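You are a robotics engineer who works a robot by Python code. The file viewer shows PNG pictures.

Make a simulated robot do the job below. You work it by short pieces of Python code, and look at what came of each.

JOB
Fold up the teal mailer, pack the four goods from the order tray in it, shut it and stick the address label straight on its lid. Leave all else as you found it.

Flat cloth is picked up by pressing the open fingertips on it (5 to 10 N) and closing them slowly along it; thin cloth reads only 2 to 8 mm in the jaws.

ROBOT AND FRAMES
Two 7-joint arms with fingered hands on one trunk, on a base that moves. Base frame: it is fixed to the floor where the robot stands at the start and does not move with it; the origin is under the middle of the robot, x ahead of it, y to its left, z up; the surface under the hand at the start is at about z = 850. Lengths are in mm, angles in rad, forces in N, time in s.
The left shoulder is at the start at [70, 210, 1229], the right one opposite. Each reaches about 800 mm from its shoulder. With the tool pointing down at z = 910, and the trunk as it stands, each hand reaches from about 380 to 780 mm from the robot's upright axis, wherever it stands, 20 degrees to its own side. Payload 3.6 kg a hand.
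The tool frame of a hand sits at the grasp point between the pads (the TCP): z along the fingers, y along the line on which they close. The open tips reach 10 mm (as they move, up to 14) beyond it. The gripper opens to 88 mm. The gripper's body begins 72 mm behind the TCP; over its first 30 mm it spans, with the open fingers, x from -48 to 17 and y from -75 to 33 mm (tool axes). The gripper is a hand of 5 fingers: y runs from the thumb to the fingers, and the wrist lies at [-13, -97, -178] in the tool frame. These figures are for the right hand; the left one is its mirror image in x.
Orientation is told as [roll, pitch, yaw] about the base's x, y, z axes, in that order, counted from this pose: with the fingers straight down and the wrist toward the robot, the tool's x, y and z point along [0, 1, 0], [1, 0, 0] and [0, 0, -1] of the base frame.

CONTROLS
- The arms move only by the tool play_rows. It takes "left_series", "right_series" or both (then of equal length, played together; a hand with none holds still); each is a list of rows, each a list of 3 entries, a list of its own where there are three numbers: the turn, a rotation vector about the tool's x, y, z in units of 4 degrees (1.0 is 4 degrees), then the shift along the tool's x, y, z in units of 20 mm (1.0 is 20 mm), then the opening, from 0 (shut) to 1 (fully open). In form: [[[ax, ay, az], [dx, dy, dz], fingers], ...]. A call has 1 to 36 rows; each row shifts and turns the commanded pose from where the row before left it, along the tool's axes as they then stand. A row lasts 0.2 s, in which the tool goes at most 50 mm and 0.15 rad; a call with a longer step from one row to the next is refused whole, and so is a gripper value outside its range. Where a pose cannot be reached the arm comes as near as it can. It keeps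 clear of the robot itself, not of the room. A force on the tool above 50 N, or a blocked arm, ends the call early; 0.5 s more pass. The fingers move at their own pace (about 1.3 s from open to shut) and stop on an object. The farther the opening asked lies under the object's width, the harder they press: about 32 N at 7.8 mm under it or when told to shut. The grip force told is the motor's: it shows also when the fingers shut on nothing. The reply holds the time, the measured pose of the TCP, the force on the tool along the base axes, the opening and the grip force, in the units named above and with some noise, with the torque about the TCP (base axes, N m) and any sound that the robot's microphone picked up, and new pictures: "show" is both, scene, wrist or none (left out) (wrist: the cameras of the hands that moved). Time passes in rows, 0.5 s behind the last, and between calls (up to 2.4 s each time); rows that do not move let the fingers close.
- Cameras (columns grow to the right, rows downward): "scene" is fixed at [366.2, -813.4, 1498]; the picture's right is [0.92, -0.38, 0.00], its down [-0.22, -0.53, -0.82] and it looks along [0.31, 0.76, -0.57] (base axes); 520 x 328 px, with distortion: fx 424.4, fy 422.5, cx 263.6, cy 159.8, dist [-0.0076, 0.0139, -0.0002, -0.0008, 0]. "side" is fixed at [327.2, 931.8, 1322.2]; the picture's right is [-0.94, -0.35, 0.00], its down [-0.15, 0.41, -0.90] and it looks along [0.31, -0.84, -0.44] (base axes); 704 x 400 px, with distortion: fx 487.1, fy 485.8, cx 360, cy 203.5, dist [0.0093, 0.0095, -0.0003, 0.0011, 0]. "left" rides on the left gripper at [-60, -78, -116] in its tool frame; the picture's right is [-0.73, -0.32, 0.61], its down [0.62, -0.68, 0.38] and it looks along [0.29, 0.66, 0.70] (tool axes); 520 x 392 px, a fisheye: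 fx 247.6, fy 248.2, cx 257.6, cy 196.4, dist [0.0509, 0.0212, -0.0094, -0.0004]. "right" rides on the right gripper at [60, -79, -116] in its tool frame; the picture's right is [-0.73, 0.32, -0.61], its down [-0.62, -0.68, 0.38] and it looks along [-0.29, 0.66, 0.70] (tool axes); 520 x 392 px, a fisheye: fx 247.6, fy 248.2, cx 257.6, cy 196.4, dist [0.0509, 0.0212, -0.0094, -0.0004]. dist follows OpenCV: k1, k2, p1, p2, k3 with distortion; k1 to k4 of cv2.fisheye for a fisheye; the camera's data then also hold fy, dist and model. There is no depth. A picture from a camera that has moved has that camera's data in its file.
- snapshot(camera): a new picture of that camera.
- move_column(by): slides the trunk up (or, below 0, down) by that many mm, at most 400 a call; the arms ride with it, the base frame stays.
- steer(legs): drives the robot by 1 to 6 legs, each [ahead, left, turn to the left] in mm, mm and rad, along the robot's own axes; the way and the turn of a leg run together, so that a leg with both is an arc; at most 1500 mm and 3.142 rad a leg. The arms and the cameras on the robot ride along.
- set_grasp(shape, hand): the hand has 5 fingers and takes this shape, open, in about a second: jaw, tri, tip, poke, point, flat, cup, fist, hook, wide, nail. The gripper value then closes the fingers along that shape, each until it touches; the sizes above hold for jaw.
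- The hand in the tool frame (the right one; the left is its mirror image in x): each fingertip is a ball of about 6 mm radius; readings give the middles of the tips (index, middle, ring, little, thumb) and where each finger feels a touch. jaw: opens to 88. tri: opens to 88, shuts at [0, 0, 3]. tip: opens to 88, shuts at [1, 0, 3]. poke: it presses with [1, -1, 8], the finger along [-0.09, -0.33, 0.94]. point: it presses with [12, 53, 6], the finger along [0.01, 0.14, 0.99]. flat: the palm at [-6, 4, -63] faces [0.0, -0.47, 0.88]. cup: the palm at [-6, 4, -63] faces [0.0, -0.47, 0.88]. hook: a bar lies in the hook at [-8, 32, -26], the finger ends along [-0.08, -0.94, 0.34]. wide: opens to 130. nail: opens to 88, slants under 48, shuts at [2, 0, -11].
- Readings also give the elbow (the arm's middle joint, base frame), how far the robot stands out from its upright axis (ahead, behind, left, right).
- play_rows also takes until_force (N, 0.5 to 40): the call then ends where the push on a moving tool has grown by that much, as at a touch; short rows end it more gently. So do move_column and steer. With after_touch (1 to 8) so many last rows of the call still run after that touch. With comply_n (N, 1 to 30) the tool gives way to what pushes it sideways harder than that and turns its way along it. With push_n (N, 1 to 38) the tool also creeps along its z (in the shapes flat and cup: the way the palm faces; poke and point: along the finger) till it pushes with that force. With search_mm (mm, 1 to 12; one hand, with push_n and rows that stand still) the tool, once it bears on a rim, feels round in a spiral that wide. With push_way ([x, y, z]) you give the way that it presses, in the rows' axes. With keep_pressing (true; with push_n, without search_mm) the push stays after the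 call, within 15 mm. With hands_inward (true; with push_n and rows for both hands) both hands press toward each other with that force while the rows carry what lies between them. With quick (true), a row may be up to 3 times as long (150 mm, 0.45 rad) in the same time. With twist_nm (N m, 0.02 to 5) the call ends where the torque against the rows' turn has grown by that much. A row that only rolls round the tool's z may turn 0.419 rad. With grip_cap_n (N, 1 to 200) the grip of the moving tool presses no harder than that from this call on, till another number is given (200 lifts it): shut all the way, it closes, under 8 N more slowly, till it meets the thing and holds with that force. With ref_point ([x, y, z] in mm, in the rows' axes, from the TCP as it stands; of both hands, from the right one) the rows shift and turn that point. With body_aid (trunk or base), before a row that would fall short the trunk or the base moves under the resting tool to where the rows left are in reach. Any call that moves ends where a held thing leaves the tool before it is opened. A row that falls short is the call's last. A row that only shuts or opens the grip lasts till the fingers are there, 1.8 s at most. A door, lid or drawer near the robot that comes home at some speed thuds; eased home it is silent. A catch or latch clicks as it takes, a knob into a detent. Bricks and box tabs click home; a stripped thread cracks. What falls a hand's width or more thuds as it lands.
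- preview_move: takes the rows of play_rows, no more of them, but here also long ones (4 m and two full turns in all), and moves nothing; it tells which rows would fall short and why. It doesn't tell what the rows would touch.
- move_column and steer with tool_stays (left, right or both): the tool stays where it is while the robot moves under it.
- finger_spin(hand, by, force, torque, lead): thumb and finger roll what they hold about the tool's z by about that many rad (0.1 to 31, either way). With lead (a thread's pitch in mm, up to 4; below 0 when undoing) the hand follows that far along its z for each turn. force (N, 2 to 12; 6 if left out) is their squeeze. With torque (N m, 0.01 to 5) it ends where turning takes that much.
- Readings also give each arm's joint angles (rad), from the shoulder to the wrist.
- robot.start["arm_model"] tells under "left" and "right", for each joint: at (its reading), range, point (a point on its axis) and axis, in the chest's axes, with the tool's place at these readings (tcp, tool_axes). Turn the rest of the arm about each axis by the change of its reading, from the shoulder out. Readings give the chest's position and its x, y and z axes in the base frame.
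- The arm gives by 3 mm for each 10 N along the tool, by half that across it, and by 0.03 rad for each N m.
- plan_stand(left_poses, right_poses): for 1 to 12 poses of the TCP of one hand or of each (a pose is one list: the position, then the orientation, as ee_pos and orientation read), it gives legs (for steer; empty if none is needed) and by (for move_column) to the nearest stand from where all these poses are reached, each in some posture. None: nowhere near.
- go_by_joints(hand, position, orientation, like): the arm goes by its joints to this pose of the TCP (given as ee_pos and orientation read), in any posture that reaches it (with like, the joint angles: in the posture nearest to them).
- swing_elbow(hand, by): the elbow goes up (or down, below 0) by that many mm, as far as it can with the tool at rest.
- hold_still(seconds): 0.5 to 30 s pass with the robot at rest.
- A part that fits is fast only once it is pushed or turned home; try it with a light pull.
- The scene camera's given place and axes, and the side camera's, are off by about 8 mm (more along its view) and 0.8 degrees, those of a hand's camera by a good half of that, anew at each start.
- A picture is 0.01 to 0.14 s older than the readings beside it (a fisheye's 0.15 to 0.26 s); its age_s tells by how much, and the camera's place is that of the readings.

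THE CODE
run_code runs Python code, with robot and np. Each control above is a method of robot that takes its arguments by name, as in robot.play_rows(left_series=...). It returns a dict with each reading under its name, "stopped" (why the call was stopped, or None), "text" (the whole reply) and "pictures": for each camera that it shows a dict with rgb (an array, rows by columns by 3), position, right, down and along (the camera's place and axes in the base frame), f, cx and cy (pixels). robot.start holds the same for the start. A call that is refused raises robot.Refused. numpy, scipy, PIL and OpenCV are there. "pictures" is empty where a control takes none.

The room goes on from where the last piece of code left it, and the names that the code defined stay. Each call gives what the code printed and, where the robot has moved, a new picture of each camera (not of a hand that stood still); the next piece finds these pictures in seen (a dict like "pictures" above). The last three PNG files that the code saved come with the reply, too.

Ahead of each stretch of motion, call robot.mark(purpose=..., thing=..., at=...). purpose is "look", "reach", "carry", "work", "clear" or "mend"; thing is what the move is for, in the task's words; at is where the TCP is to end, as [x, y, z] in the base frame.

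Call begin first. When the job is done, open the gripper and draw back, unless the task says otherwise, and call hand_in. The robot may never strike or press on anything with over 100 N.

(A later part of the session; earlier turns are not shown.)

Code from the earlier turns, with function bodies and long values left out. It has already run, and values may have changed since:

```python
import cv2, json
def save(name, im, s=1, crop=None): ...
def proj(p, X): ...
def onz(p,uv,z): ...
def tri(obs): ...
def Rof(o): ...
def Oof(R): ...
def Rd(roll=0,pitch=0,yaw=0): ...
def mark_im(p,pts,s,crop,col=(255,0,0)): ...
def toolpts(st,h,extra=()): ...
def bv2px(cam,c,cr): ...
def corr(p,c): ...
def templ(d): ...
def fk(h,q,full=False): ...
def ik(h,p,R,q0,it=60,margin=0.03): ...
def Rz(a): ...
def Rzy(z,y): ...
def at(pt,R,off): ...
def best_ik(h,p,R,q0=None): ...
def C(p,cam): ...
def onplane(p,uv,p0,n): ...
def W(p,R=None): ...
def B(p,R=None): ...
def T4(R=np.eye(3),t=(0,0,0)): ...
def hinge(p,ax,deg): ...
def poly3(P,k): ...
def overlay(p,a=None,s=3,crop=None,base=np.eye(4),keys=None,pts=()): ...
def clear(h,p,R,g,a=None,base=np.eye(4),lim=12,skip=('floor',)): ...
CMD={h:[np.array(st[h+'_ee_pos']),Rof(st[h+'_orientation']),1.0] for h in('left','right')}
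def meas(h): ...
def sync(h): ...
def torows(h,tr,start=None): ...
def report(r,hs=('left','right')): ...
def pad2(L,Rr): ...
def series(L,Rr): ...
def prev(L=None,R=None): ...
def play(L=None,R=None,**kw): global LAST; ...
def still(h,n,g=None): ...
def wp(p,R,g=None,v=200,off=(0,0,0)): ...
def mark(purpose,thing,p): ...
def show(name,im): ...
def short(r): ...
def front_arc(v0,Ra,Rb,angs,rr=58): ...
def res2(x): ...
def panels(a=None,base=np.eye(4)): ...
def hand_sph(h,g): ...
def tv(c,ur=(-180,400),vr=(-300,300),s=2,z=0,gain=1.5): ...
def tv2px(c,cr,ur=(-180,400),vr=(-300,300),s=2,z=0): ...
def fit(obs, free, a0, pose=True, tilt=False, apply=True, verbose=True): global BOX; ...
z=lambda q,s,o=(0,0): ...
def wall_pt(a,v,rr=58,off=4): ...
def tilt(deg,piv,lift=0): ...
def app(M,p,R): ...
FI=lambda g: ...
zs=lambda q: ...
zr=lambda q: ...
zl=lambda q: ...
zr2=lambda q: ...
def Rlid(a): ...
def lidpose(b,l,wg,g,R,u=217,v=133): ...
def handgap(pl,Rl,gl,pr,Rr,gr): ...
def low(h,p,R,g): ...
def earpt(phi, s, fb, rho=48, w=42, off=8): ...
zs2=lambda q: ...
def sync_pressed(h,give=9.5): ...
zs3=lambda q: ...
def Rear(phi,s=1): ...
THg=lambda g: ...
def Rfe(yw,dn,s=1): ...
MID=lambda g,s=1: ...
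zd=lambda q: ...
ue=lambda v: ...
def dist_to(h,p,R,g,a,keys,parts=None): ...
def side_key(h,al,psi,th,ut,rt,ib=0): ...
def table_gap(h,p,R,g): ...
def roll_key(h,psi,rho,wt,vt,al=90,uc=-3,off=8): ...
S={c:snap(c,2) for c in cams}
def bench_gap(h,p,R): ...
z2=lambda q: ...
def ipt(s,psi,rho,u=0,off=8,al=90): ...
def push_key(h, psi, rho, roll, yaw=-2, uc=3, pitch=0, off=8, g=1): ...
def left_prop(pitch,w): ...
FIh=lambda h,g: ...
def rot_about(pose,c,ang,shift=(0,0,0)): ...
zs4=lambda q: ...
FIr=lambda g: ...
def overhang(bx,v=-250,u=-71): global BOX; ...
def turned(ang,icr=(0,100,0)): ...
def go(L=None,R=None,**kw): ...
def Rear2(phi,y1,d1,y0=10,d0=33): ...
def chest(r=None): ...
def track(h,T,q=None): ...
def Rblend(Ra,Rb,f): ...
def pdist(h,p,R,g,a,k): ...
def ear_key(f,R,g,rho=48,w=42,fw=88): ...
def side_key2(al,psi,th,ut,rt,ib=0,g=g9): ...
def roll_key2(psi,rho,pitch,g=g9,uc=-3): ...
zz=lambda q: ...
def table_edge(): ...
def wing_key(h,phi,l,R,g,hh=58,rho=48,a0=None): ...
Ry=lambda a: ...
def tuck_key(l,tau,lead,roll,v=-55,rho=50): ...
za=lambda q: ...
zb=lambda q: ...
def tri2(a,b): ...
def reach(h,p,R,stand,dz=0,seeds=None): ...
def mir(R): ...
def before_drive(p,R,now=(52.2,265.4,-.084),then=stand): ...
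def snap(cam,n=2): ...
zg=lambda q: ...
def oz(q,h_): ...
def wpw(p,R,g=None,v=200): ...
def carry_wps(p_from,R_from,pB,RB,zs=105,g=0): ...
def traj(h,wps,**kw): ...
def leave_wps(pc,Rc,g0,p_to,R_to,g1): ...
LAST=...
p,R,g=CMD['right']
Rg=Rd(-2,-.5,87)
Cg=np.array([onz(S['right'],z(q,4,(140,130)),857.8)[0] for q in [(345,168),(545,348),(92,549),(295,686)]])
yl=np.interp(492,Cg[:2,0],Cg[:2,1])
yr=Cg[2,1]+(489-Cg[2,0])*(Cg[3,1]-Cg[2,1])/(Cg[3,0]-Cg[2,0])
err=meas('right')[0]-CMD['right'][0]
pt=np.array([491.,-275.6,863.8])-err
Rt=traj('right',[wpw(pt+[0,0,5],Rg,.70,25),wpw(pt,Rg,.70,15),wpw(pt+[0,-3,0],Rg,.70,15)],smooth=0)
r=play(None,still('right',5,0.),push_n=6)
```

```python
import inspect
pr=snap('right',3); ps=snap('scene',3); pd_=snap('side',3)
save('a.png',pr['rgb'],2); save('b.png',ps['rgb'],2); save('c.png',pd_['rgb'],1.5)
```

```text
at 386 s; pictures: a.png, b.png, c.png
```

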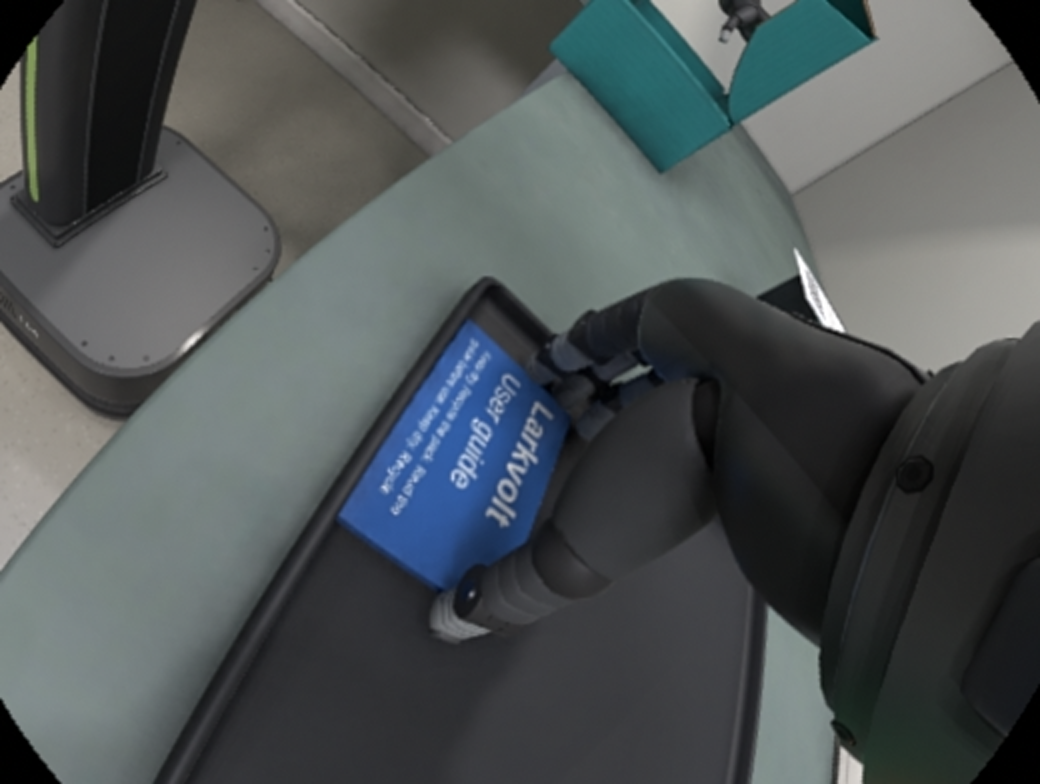

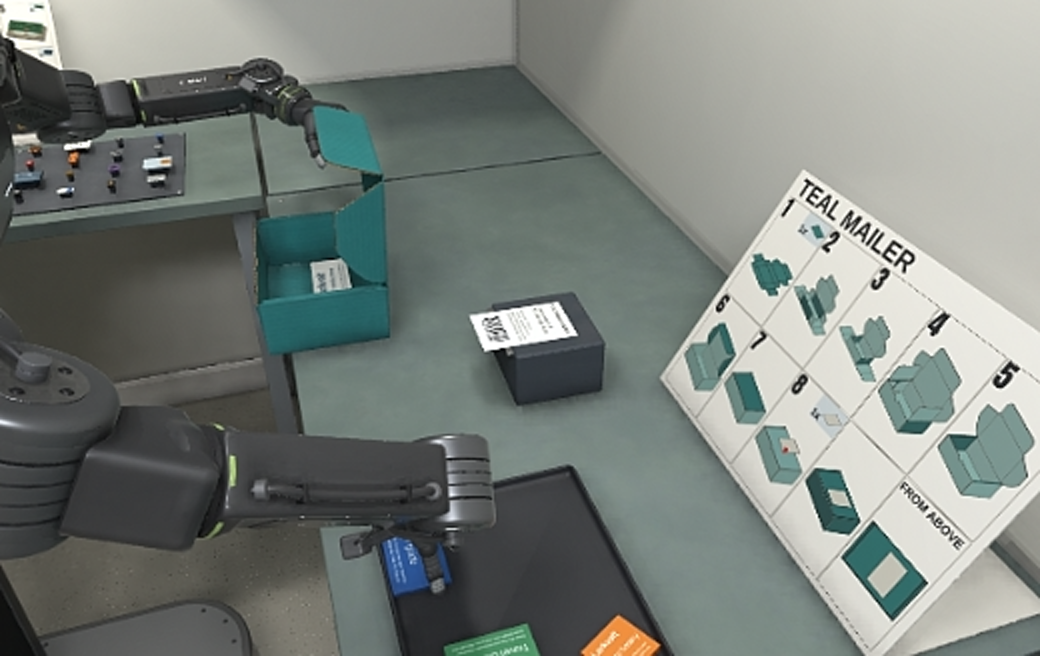

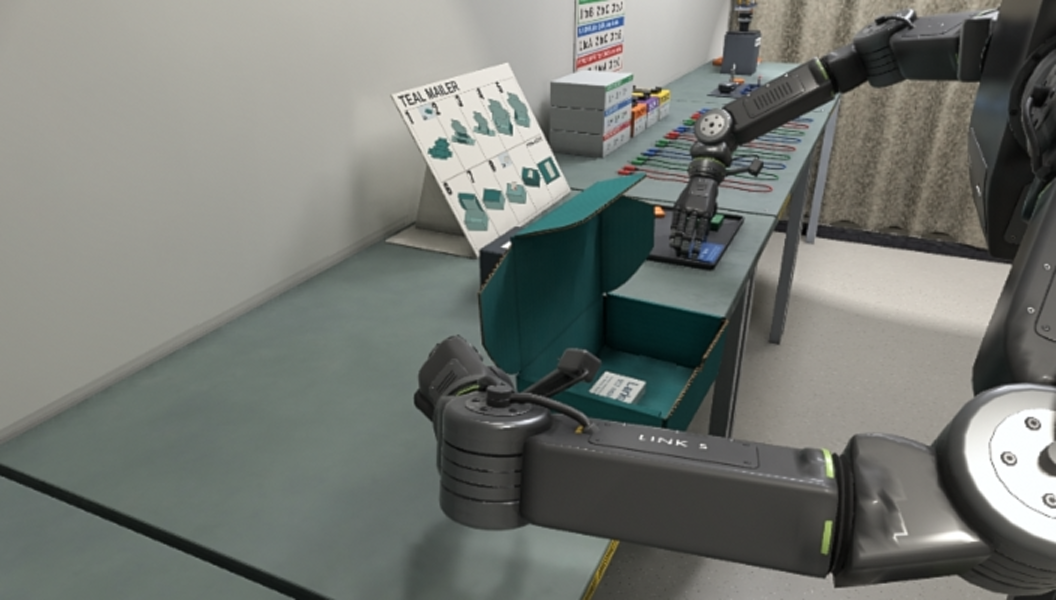

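```python
sync_pressed('right',1.3)
p0,Rg,_=CMD['right']
mark('carry','user guide',p0+[14,0,22])
T=traj('right',[wpw(p0+[12,0,0.5],Rg,0,35),wpw(p0+[14,0,6],Rg,0,15),wpw(p0+[14,0,22],Rg,0,45)],smooth=.4)
print(len(T))
r=go(None,T)
print(r['right_touch'],r['right_fingertips'])
pr=snap('right',2);pd_=snap('side',2)
save('a.png',pr['rgb'],2); save('c.png',pd_['rgb'],6,(420,120,520,200))
```

```text
7
t 387.9 stopped: stopped in row 7 (right hand): the held thing left the tool; the commanded pose is now the measured one
  right B [  82.3 -493.9   23.7] [-2.1 -0.6 94.6] err [ 1.6 -0.3 -7.3] 0.2 F [ 0.1 -0.2 -0.9] w 63.2 gf 0.1 q [ 1.43  1.11 -1.93  1.37  2.37 -1.   -1.72]
  * stops so far 1
  * stopped in row 7 (right hand) the held thing left the tool; the commanded pose is now the measured one
Traceback (most recent call last):
  File "code155", line 7, in <module>
    print(r['right_touch'],r['right_fingertips'])
          ~^^^^^^^^^^^^^^^
KeyError: 'right_touch'
at 388 s; pictures: scene, right, side
```

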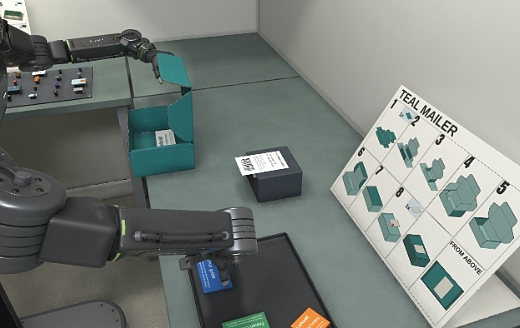

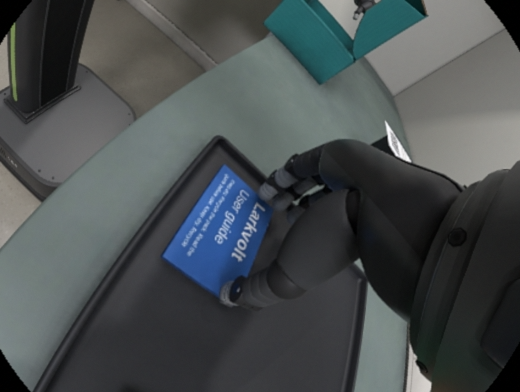

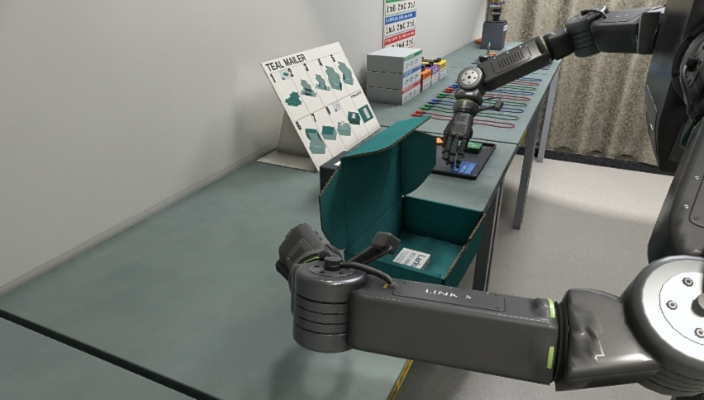

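```python
sync('right') if True else None
print(CMD['right'], LAST['right_fingertips'], LAST['right_grip_width'])
pr=snap('right',6);pl=snap('left',6)
save('a.png',pr['rgb'],6,(150,140,330,320)); 
tp=proj(pl,toolpts(LAST,'left')); print(tp)
c=tp.mean(0).astype(int)
save('b.png',pl['rgb'],6,(c[0]-80,c[1]-80,c[0]+80,c[1]+80))
print(proj(pr,toolpts(LAST,'right')))
print(robot.start.keys())
```

```text
[array([ 505.3, -279. ,  876.5]), array([[-1.  ,  0.06,  0.04],
       [ 0.06,  1.  ,  0.01],
       [-0.04,  0.01, -1.  ]]), 0.0] [[4.5, 37.6, 2.3], [-8.8, 38.8, 2.6], [-23.5, 34.4, 0.3], [-35.1, 32.0, -8.4], [0.1, -37.7, 2.2]] 63.2
[[257.44 208.65]
 [242.46 219.5 ]
 [225.32 230.41]
 [202.5  235.38]
 [281.93 285.82]]
[[266.12 198.77]
 [279.58 209.29]
 [294.17 224.88]
 [312.81 233.09]
 [229.   301.54]]
dict_keys(['stopped', 'text', 'time_s', 'left_ee_pos', 'left_orientation', 'left_force', 'left_ft_torque', 'left_grip_width', 'left_grasp_force', 'left_shape', 'left_fingertips', 'left_joint angles', 'left_elbow', 'right_ee_pos', 'right_orientation', 'right_force', 'right_ft_torque', 'right_grip_width', 'right_grasp_force', 'right_shape', 'right_fingertips', 'right_joint angles', 'right_elbow', 'trunk travel left (down, up)', 'robot x, y, heading', 'stands out', 'chest position', 'chest axes', 'pictures', 'arm_model'])
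at 390 s; pictures: a.png, b.png
```

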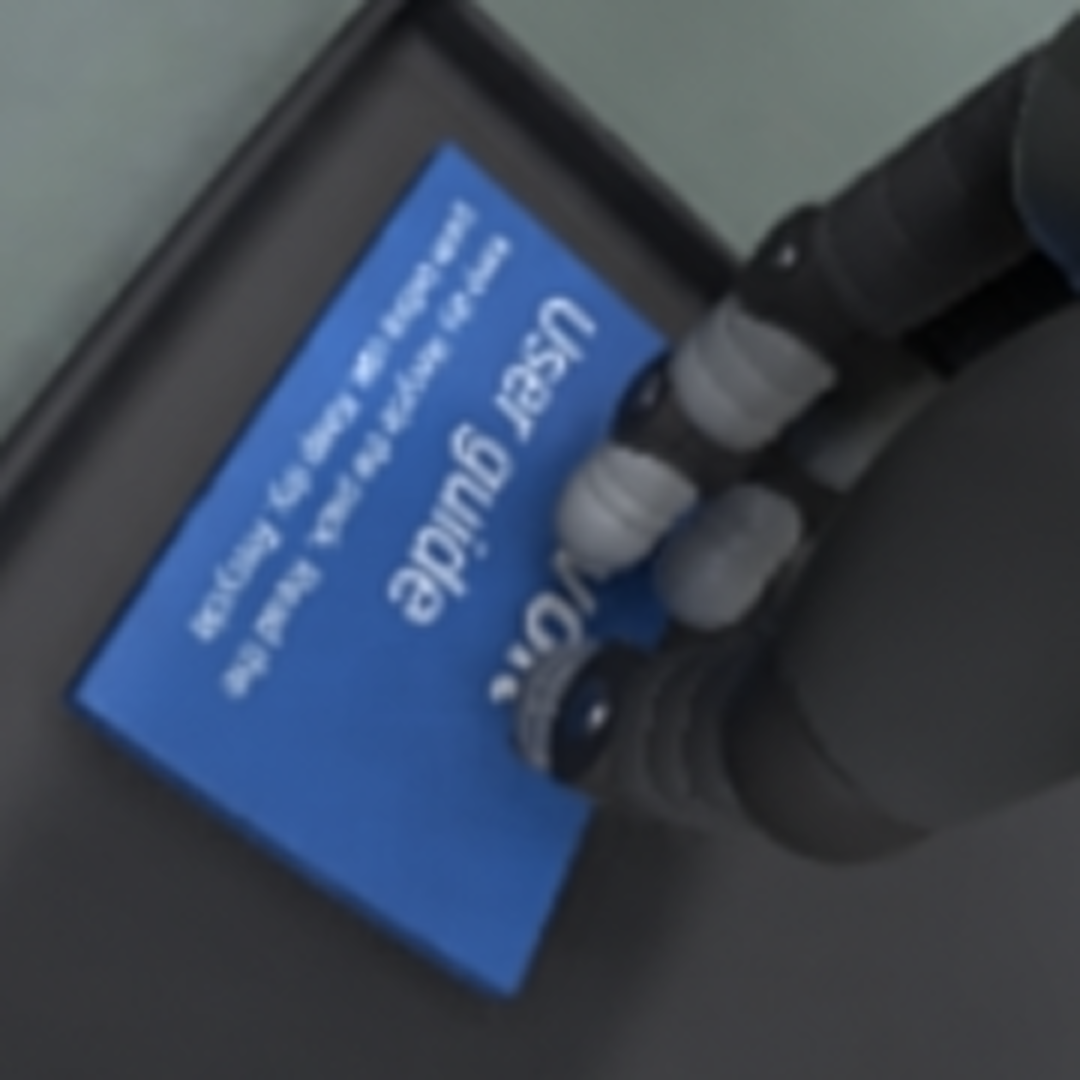

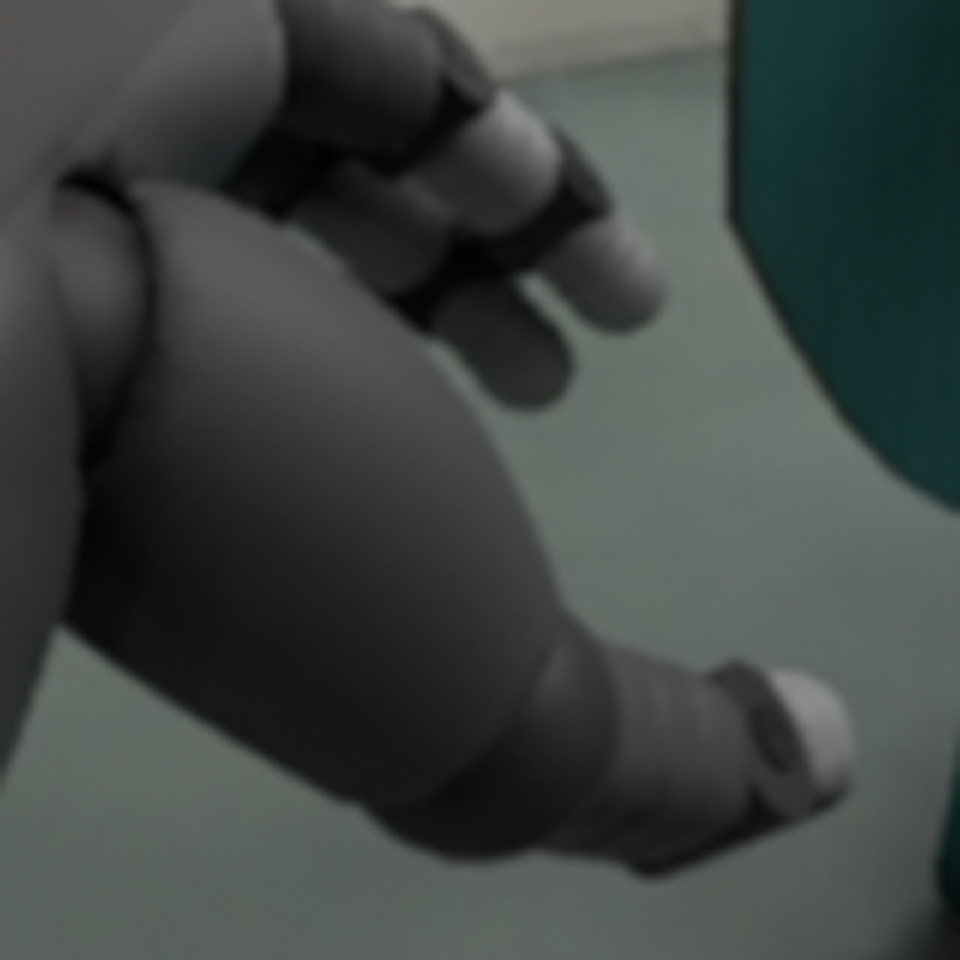

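```python
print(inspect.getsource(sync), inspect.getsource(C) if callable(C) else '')
uv=np.array([[450,141],[70,696],[517,988],[510,1000],[64,706]])/6+[150,140]-.5
for zz in (857.8,859):
    P=onz(pr,uv[:3],zz);print(zz,P.round(1),np.linalg.norm(P[0]-P[1]),np.linalg.norm(P[2]-P[1]))
print(pr['position'])
save('a.png',pr['rgb'],14,(155,245,245,315))
ps=snap('scene',6);save('b.png',ps['rgb'],10,(180,240,270,310))
```

```text
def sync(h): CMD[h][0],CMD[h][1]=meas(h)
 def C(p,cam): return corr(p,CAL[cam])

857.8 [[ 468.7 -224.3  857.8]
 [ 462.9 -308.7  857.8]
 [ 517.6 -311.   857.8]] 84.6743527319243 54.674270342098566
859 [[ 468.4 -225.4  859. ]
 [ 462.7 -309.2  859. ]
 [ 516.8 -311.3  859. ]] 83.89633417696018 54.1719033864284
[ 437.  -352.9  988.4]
at 390 s; pictures: a.png, b.png
```

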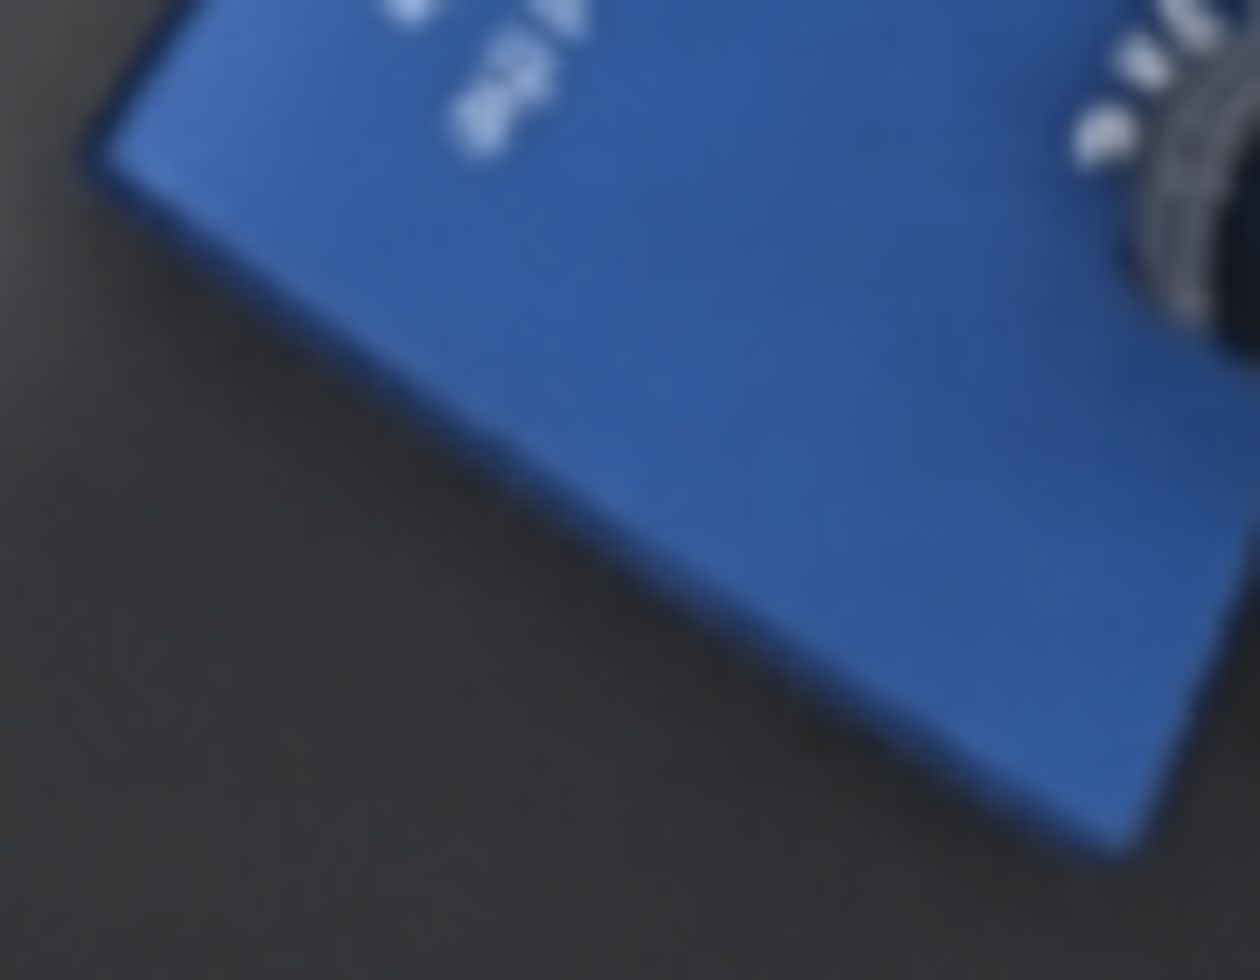

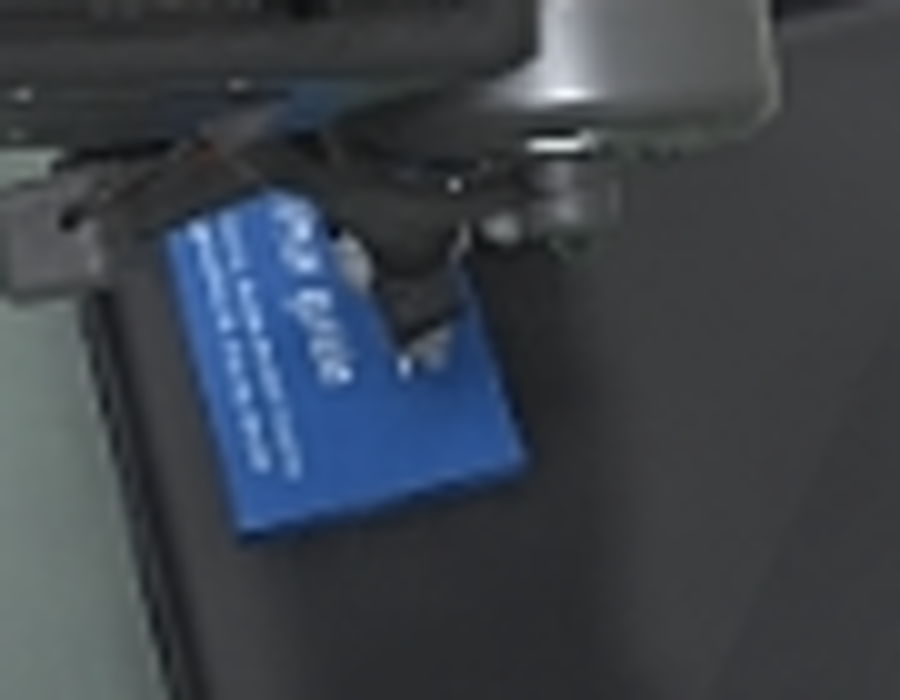

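```python
prc=C(pr,'right');P=onz(prc,uv[:3],858);print(P.round(1),np.linalg.norm(P[0]-P[1]),np.linalg.norm(P[2]-P[1]))
gc=(P[0]+P[2])/2;print(gc)
p0,Rg,_=CMD['right']
mark('mend','user guide',[gc[0]+27,gc[1],867])
T=traj('right',[wpw([gc[0]+4,gc[1],871],Rg,0.06,40),wpw([gc[0]+4,gc[1],862],Rg,0.06,15)],smooth=0)
r=go(None,T,until_force=2.0)
print(r['right_ee_pos'],r['right_fingertips'],r.get('right_touch'),toolpts(r,'right').round(1))
```

```text
[[ 470.5 -224.2  858. ]
 [ 464.5 -309.3  858. ]
 [ 519.4 -311.8  858. ]] 85.35442004901489 55.01014708629651
[ 494.96 -267.96  858.  ]
t 391.6 stopped: stopped in row 4 (right hand): the force on the tool changed by as much as was asked; the commanded pose now lies on the row's line, as far along as the tool got
  right B [  74.7 -483.1   16.7] [-2.1 -0.5 94.6] err [0.3 0.7 7.5] 0.1 F [-0.3  0.4  0.9] w 7.0 gf 0.0 q [ 1.41  1.11 -1.92  1.42  2.34 -0.97 -1.69]
  * stops so far 1
  * stopped in row 4 (right hand) the force on the tool changed by as much as was asked; the commanded pose now lies on the row's line, as far along as the tool got
[499.3, -267.3, 869.5] [[5.2, 10.0, 3.9], [-9.4, 11.0, 3.0], [-23.0, 10.2, -0.2], [-36.0, 11.6, -9.8], [0.4, -10.6, 3.2]] None [[ 494.8 -257.   865.5]
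 [ 509.4 -256.8  866.9]
 [ 522.8 -258.4  870.6]
 [ 535.5 -257.8  880.7]
 [ 498.4 -277.8  866.2]]
at 392 s; pictures: scene, right, side
```

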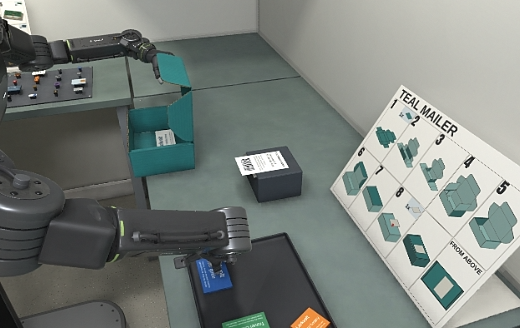

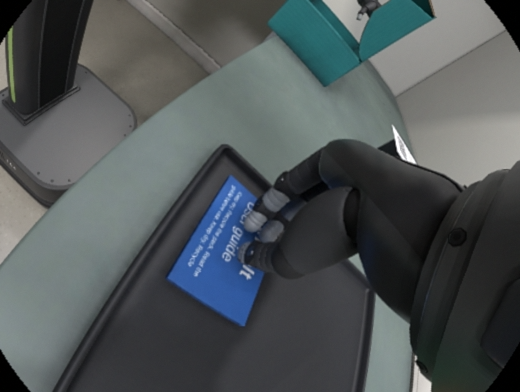

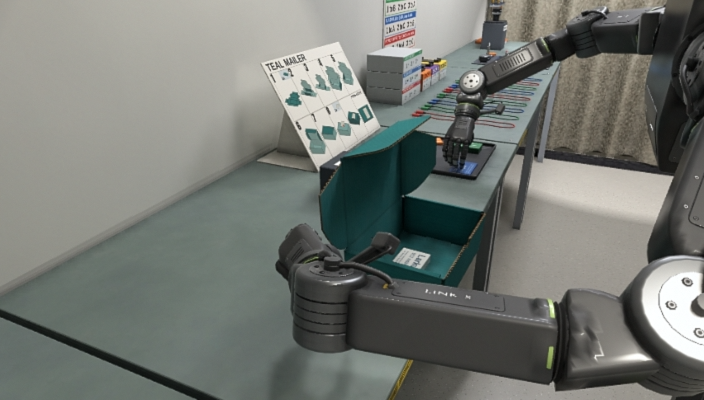

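```python
sync('right');p0,Rg,_=CMD['right']
T=still('right',1,0.06)+traj('right',[wpw(p0+[24,-6,0],Rg,0.06,40)],smooth=0)
r=go(None,T,push_n=3)
print(r['right_ee_pos'],r['right_fingertips'],r.get('right_touch'),toolpts(r,'right').round(1))
pr=snap('right',3);save('a.png',pr['rgb'],6,(150,160,330,340))
```

```text
t 393.2 stopped: None
  right B [ 100.8 -485.6   16.5] [-2.1 -0.6 94.6] err [ 1.5  0.2 -0.2] 0.1 F [-0.2  0.5  1.3] w 7.5 gf 0.0 q [ 1.39  1.04 -1.89  1.28  2.38 -1.02 -1.73]
  * right_touch [[9.2, 11.3, 9.6], None, None, None, [1.2, -12.8, 10.6]]
  * stops so far 1
[524.8, -273.3, 869.3] [[5.2, 10.0, 3.9], [-9.4, 11.0, 3.0], [-23.0, 10.2, -0.2], [-36.0, 11.6, -9.8], [-0.7, -10.9, 3.1]] [[9.2, 11.3, 9.6], None, None, None, [1.2, -12.8, 10.6]] [[ 520.3 -263.   865.3]
 [ 534.9 -262.8  866.8]
 [ 548.3 -264.4  870.4]
 [ 561.  -263.8  880.5]
 [ 525.  -284.2  866.1]]
at 393 s; pictures: scene, right, side, a.png
```

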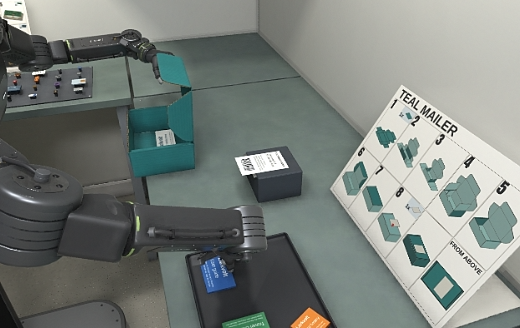

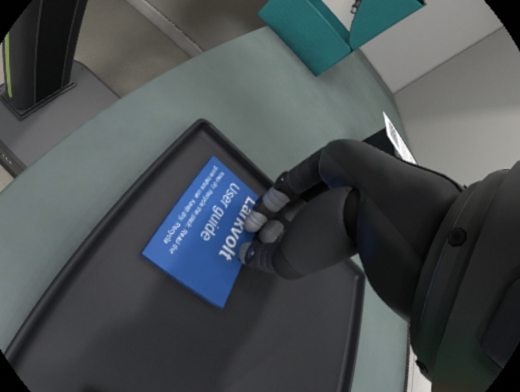

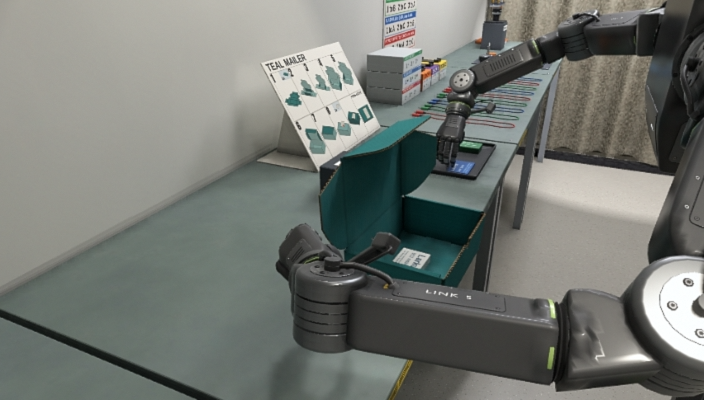

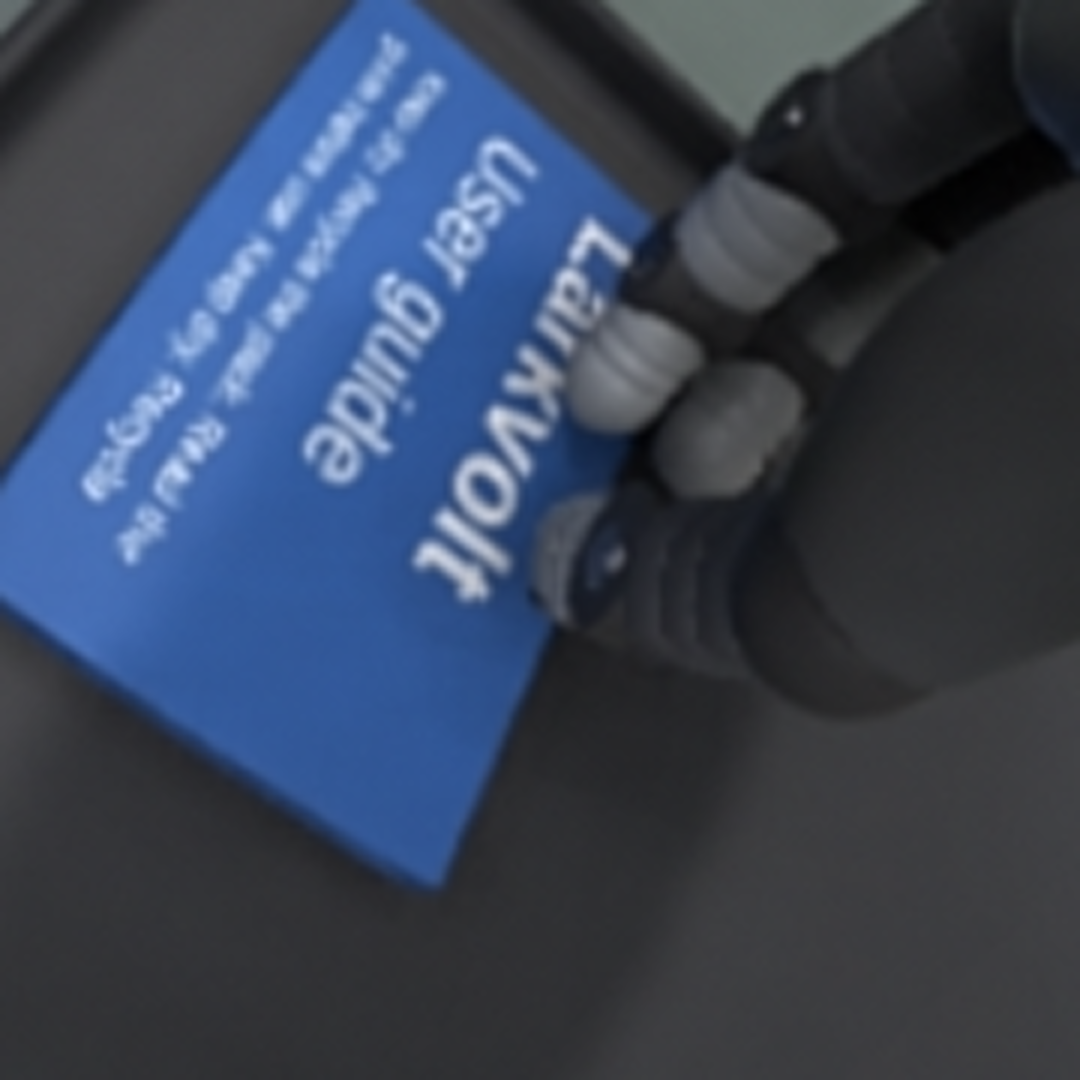

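```python
save('a.png',pr['rgb'],5,(120,130,320,330))
prc=C(pr,'right')
def corners_of(p,col,z):
    im=p['rgb'].astype(int)
    m=col(im[...,0],im[...,1],im[...,2]).astype(np.uint8)
    m=cv2.morphologyEx(m,cv2.MORPH_CLOSE,np.ones((5,5),np.uint8))
    cs,_=cv2.findContours(m,cv2.RETR_EXTERNAL,cv2.CHAIN_APPROX_NONE);c=max(cs,key=cv2.contourArea)[:,0].astype(float)
    P=onz(p,c,z)[:,:2];rc=cv2.minAreaRect(P.astype(np.float32));return rc,cv2.boxPoints(rc)
blue=lambda r,g,b:(b>115)&(b>r+50)&(b>g+35)
print(corners_of(prc,blue,859))
p0,Rg,_=CMD['right']=[*meas('right'),0.06]
for yaw in (-4,):
  for roll in (0,):
    Rn=Rd(roll,0,yaw)
    T=traj('right',[wpw(p0+[0,0,8],Rg,.06,60),wpw([502,-270,890],Rn,0.06,100)],wmax=.7)
    print(len(T),robot.preview_move(**series(None,T))['text'][:300])
```

```text
(((499.63232421875, -270.82562255859375), (85.33906555175781, 54.36378479003906), 86.86502075195312), array([[ 470.16, -311.94],
       [ 524.44, -314.92],
       [ 529.11, -229.71],
       [ 474.82, -226.73]], dtype=float32))
13 every row is in reach
right fingertips at the last pose, as now bent (base frame): [[511.0, -266.0, 886.0], [510.0, -280.0, 887.0], [509.0, -294.0, 890.0], [510.0, -307.0, 900.0], [490.0, -270.0, 888.0]]
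at 393 s; pictures: scene, side, a.png
```

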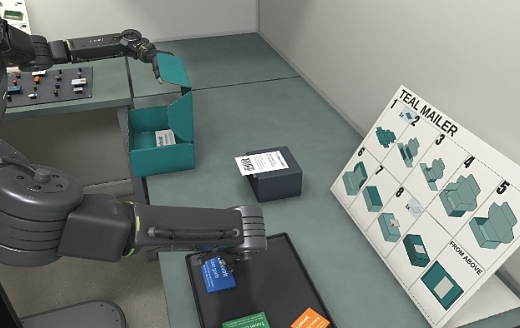

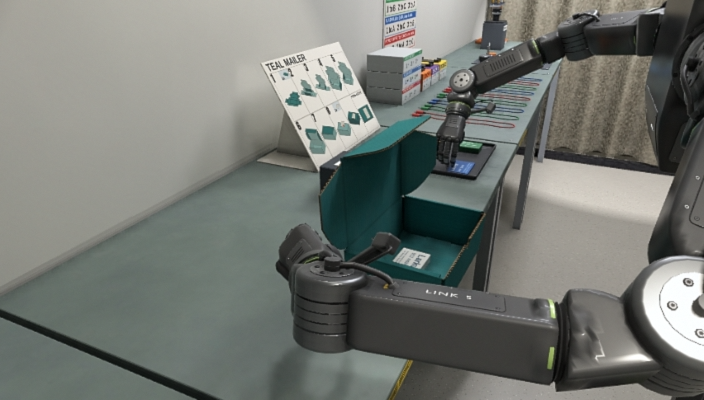

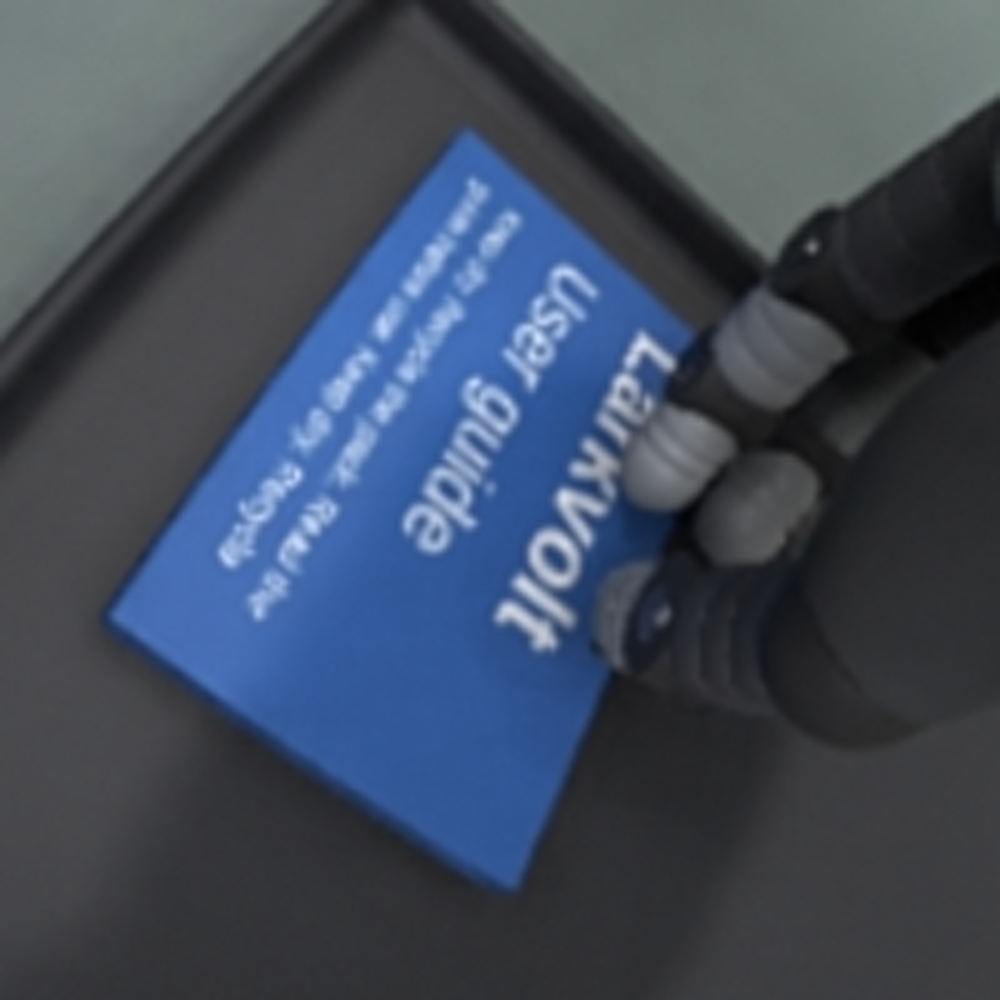

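```python
Rn=Rd(0,0,-3)
mark('reach','user guide',[499.8,-271.5,862])
T=traj('right',[wpw(p0+[0,0,8],Rg,.1,60),wpw([499.8,-271.5,884],Rn,0.9,100)],wmax=.7)
r=go(None,T)
LAST=robot.set_grasp(shape='nail',hand='right');CMD['right'][2]=1.0
print(LAST['text'][:200]);print(LAST['right_fingertips'],LAST['right_grip_width'])
T=traj('right',[wpw([499.8,-271.5,874],Rn,0.72,100)],smooth=0)+[[np.array([499.8,-271.5,874.]),Rn,0.72]]
r=go(None,T)
print(r['right_fingertips'],r['right_grip_width'],toolpts(r,'right').round(1))
pr=snap('right',4);save('a.png',pr['rgb'],5,(150,140,350,340))
ps=snap('scene',4);save('b.png',ps['rgb'],10,(170,220,270,310))
```

```text
t 396.4 stopped: None
  right B [  75.7 -488.2   31. ] [-0.2  0.   4.8] err [-0.1 -1.  -0.2] 0.2 F [-0.6  0.4 -0.4] w 115.1 gf 0.0 q [ 1.42  1.32 -1.95  2.02  0.62 -0.74  1.18]
  * stops so far 1
time_s: 397.3
left_ee_pos: [564.4, 419.6, 979.9]
left_orientation: [-0.863, -0.372, -0.306]
left_force: [0.0, -0.4, -0.4]
left_ft_torque: [0.0, -0.01, -0.01]
left_grip_width: 43.9
left_grasp_force: 0.
[[0.8, 49.0, 2.6], [-7.6, -2.6, -36.8], [-21.7, -6.1, -42.1], [-30.7, -7.7, -46.5], [0.0, -50.0, 1.1]] 77.8
t 398.6 stopped: None
  right B [  75.4 -488.    20.6] [-0.2  0.1  4.9] err [-0.4 -0.8 -0.6] 0.2 F [-0.1 -0.3  0.4] w 65.2 gf 0.1 q [ 1.39  1.31 -1.95  2.    0.59 -0.72  1.2 ]
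  * stops so far 1
[[0.2, 35.9, 0.4], [-6.8, -2.5, -40.2], [-20.5, -5.4, -46.9], [-30.0, -6.3, -53.0], [-0.4, -37.5, -0.3]] 65.2 [[ 535.2 -273.8  873. ]
 [ 496.5 -278.7  913.6]
 [ 492.9 -292.3  920.4]
 [ 491.6 -301.7  926.5]
 [ 461.8 -270.7  873.7]]
at 399 s; pictures: scene, right, side, a.png, b.png
```

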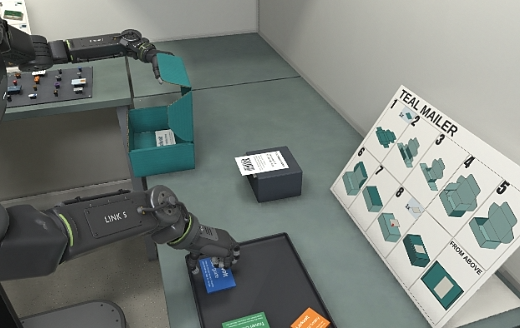

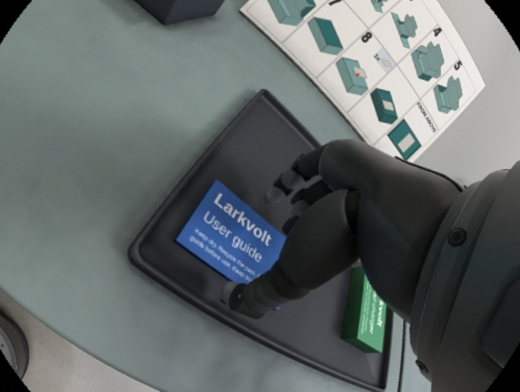

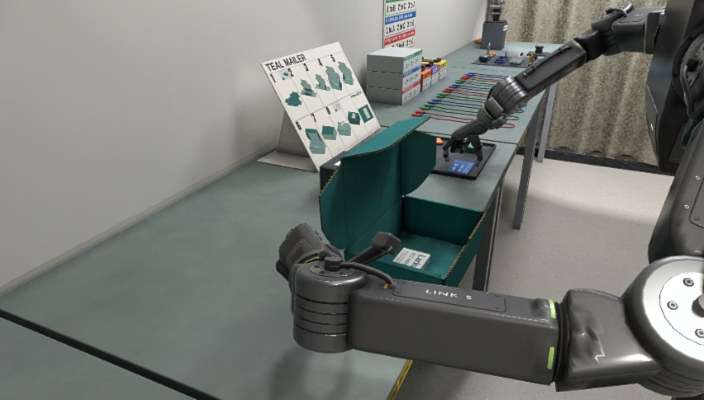

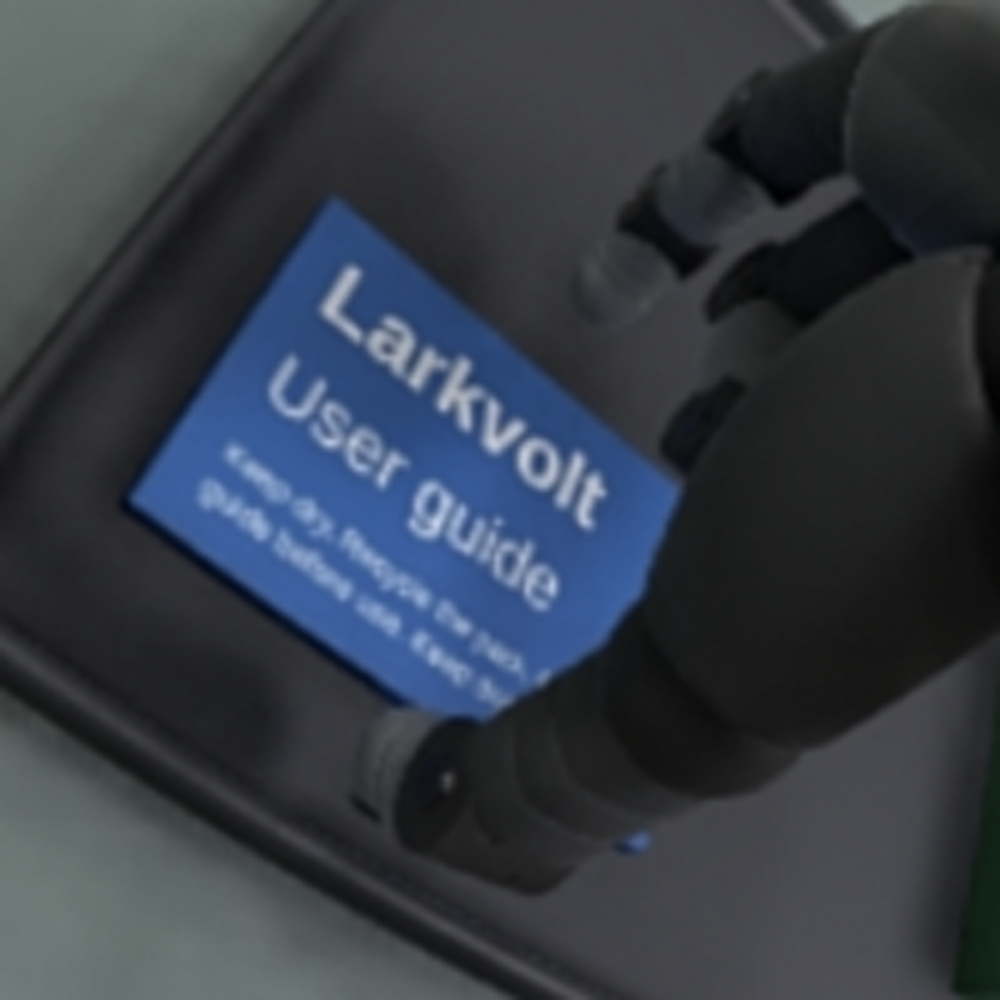

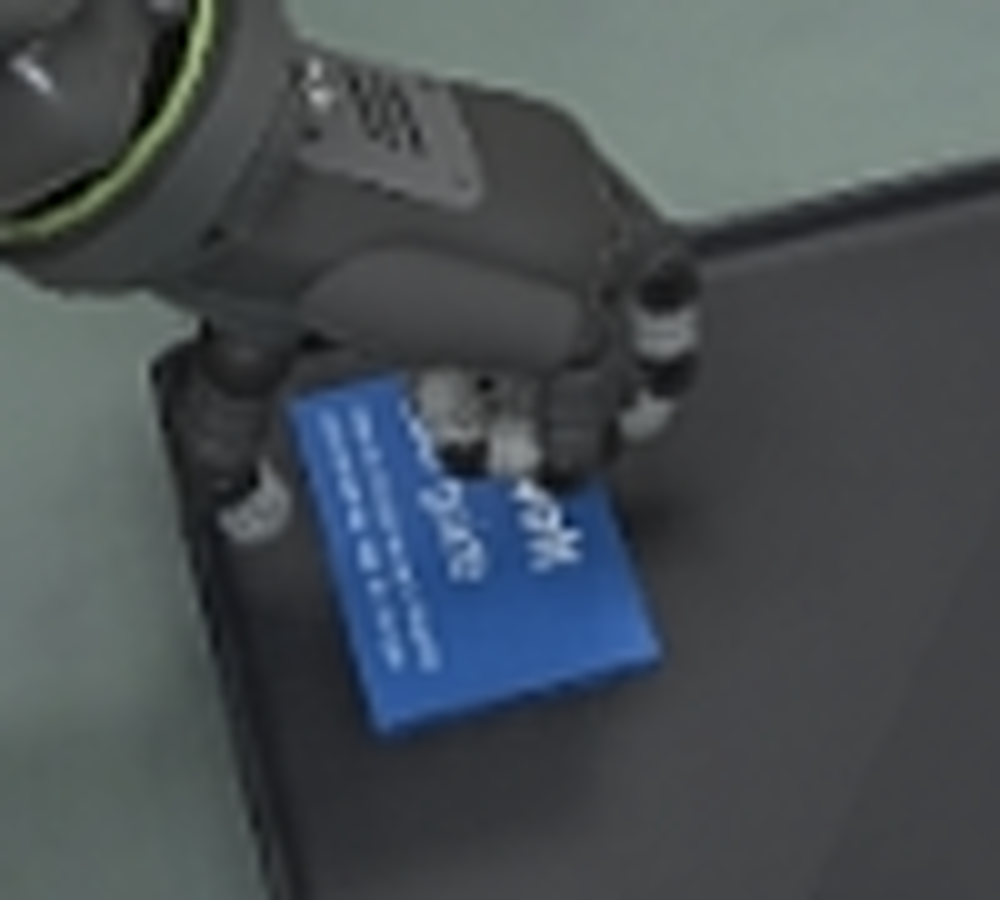

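```python
T=traj('right',[wpw([502,-270.0,866],Rn,0.72,40),wpw([502,-270.0,855],Rn,0.72,15)],smooth=0)
r=go(None,T,until_force=3)
print(r['right_ee_pos'],r['right_fingertips'],r.get('right_touch'),toolpts(r,'right')[[0,4]].round(1))
sync('right')
if r['right_ee_pos'][2]<864:
    r=go(None,still('right',1,0)+still('right',3,0),grip_cap_n=5,push_n=3)
    print(r['right_ee_pos'],r['right_fingertips'],r.get('right_touch'),toolpts(r,'right')[[0,4]].round(1))
pr=snap('right',4);save('a.png',pr['rgb'],5,(150,140,350,340))
ps=snap('scene',4);save('b.png',ps['rgb'],10,(170,220,270,310))
```

```text
t 400.3 stopped: stopped in row 5 (right hand): the force on the tool changed by as much as was asked; the commanded pose now lies on the row's line, as far along as the tool got
  right B [  76.2 -485.7    7.5] [-0.2  0.1  4.9] err [-1.6 -0.3  5.3] 0.2 F [ 0.3 -0.9  1.5] w 63.8 gf 0.1 q [ 1.35  1.27 -1.95  1.96  0.55 -0.7   1.24]
  * right_touch [None, None, None, None, [-3.6, -39.2, 6.2]]
  * stops so far 1
  * stopped in row 5 (right hand) the force on the tool changed by as much as was asked; the commanded pose now lies on the row's line, as far along as the tool got
[500.4, -270.1, 860.3] [[0.0, 37.0, -0.8], [-6.8, -2.5, -40.2], [-20.9, -5.9, -46.3], [-30.1, -7.6, -51.5], [0.7, -38.4, -2.0]] [None, None, None, None, [-3.6, -39.2, 6.2]] [[ 537.4 -271.9  861.1]
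 [ 462.1 -267.5  862.3]]
t 404.1 stopped: None
  right B [  76.9 -485.5    2.5] [-0.2  0.1  4.9] err [ 0.7  0.2 -5. ] 0.0 F [-0.3 -0.1  0.3] w 0.1 gf 4.9 q [ 1.34  1.27 -1.94  1.95  0.53 -0.7   1.25]
  * left_mean force [0.06, -0.16, 0.15]
  * right_mean force [-0.15, -0.14, -0.2]
  * stops so far 1
[501.1, -270.0, 855.3] [[4.5, 2.4, -10.8], [-7.6, -2.7, -45.0], [-20.9, -5.8, -49.5], [-30.1, -7.3, -55.7], [2.6, -5.6, -11.4]] None [[ 503.7 -265.6  866.1]
 [ 495.7 -267.1  866.7]]
at 404 s; pictures: scene, right, side, a.png, b.png
```

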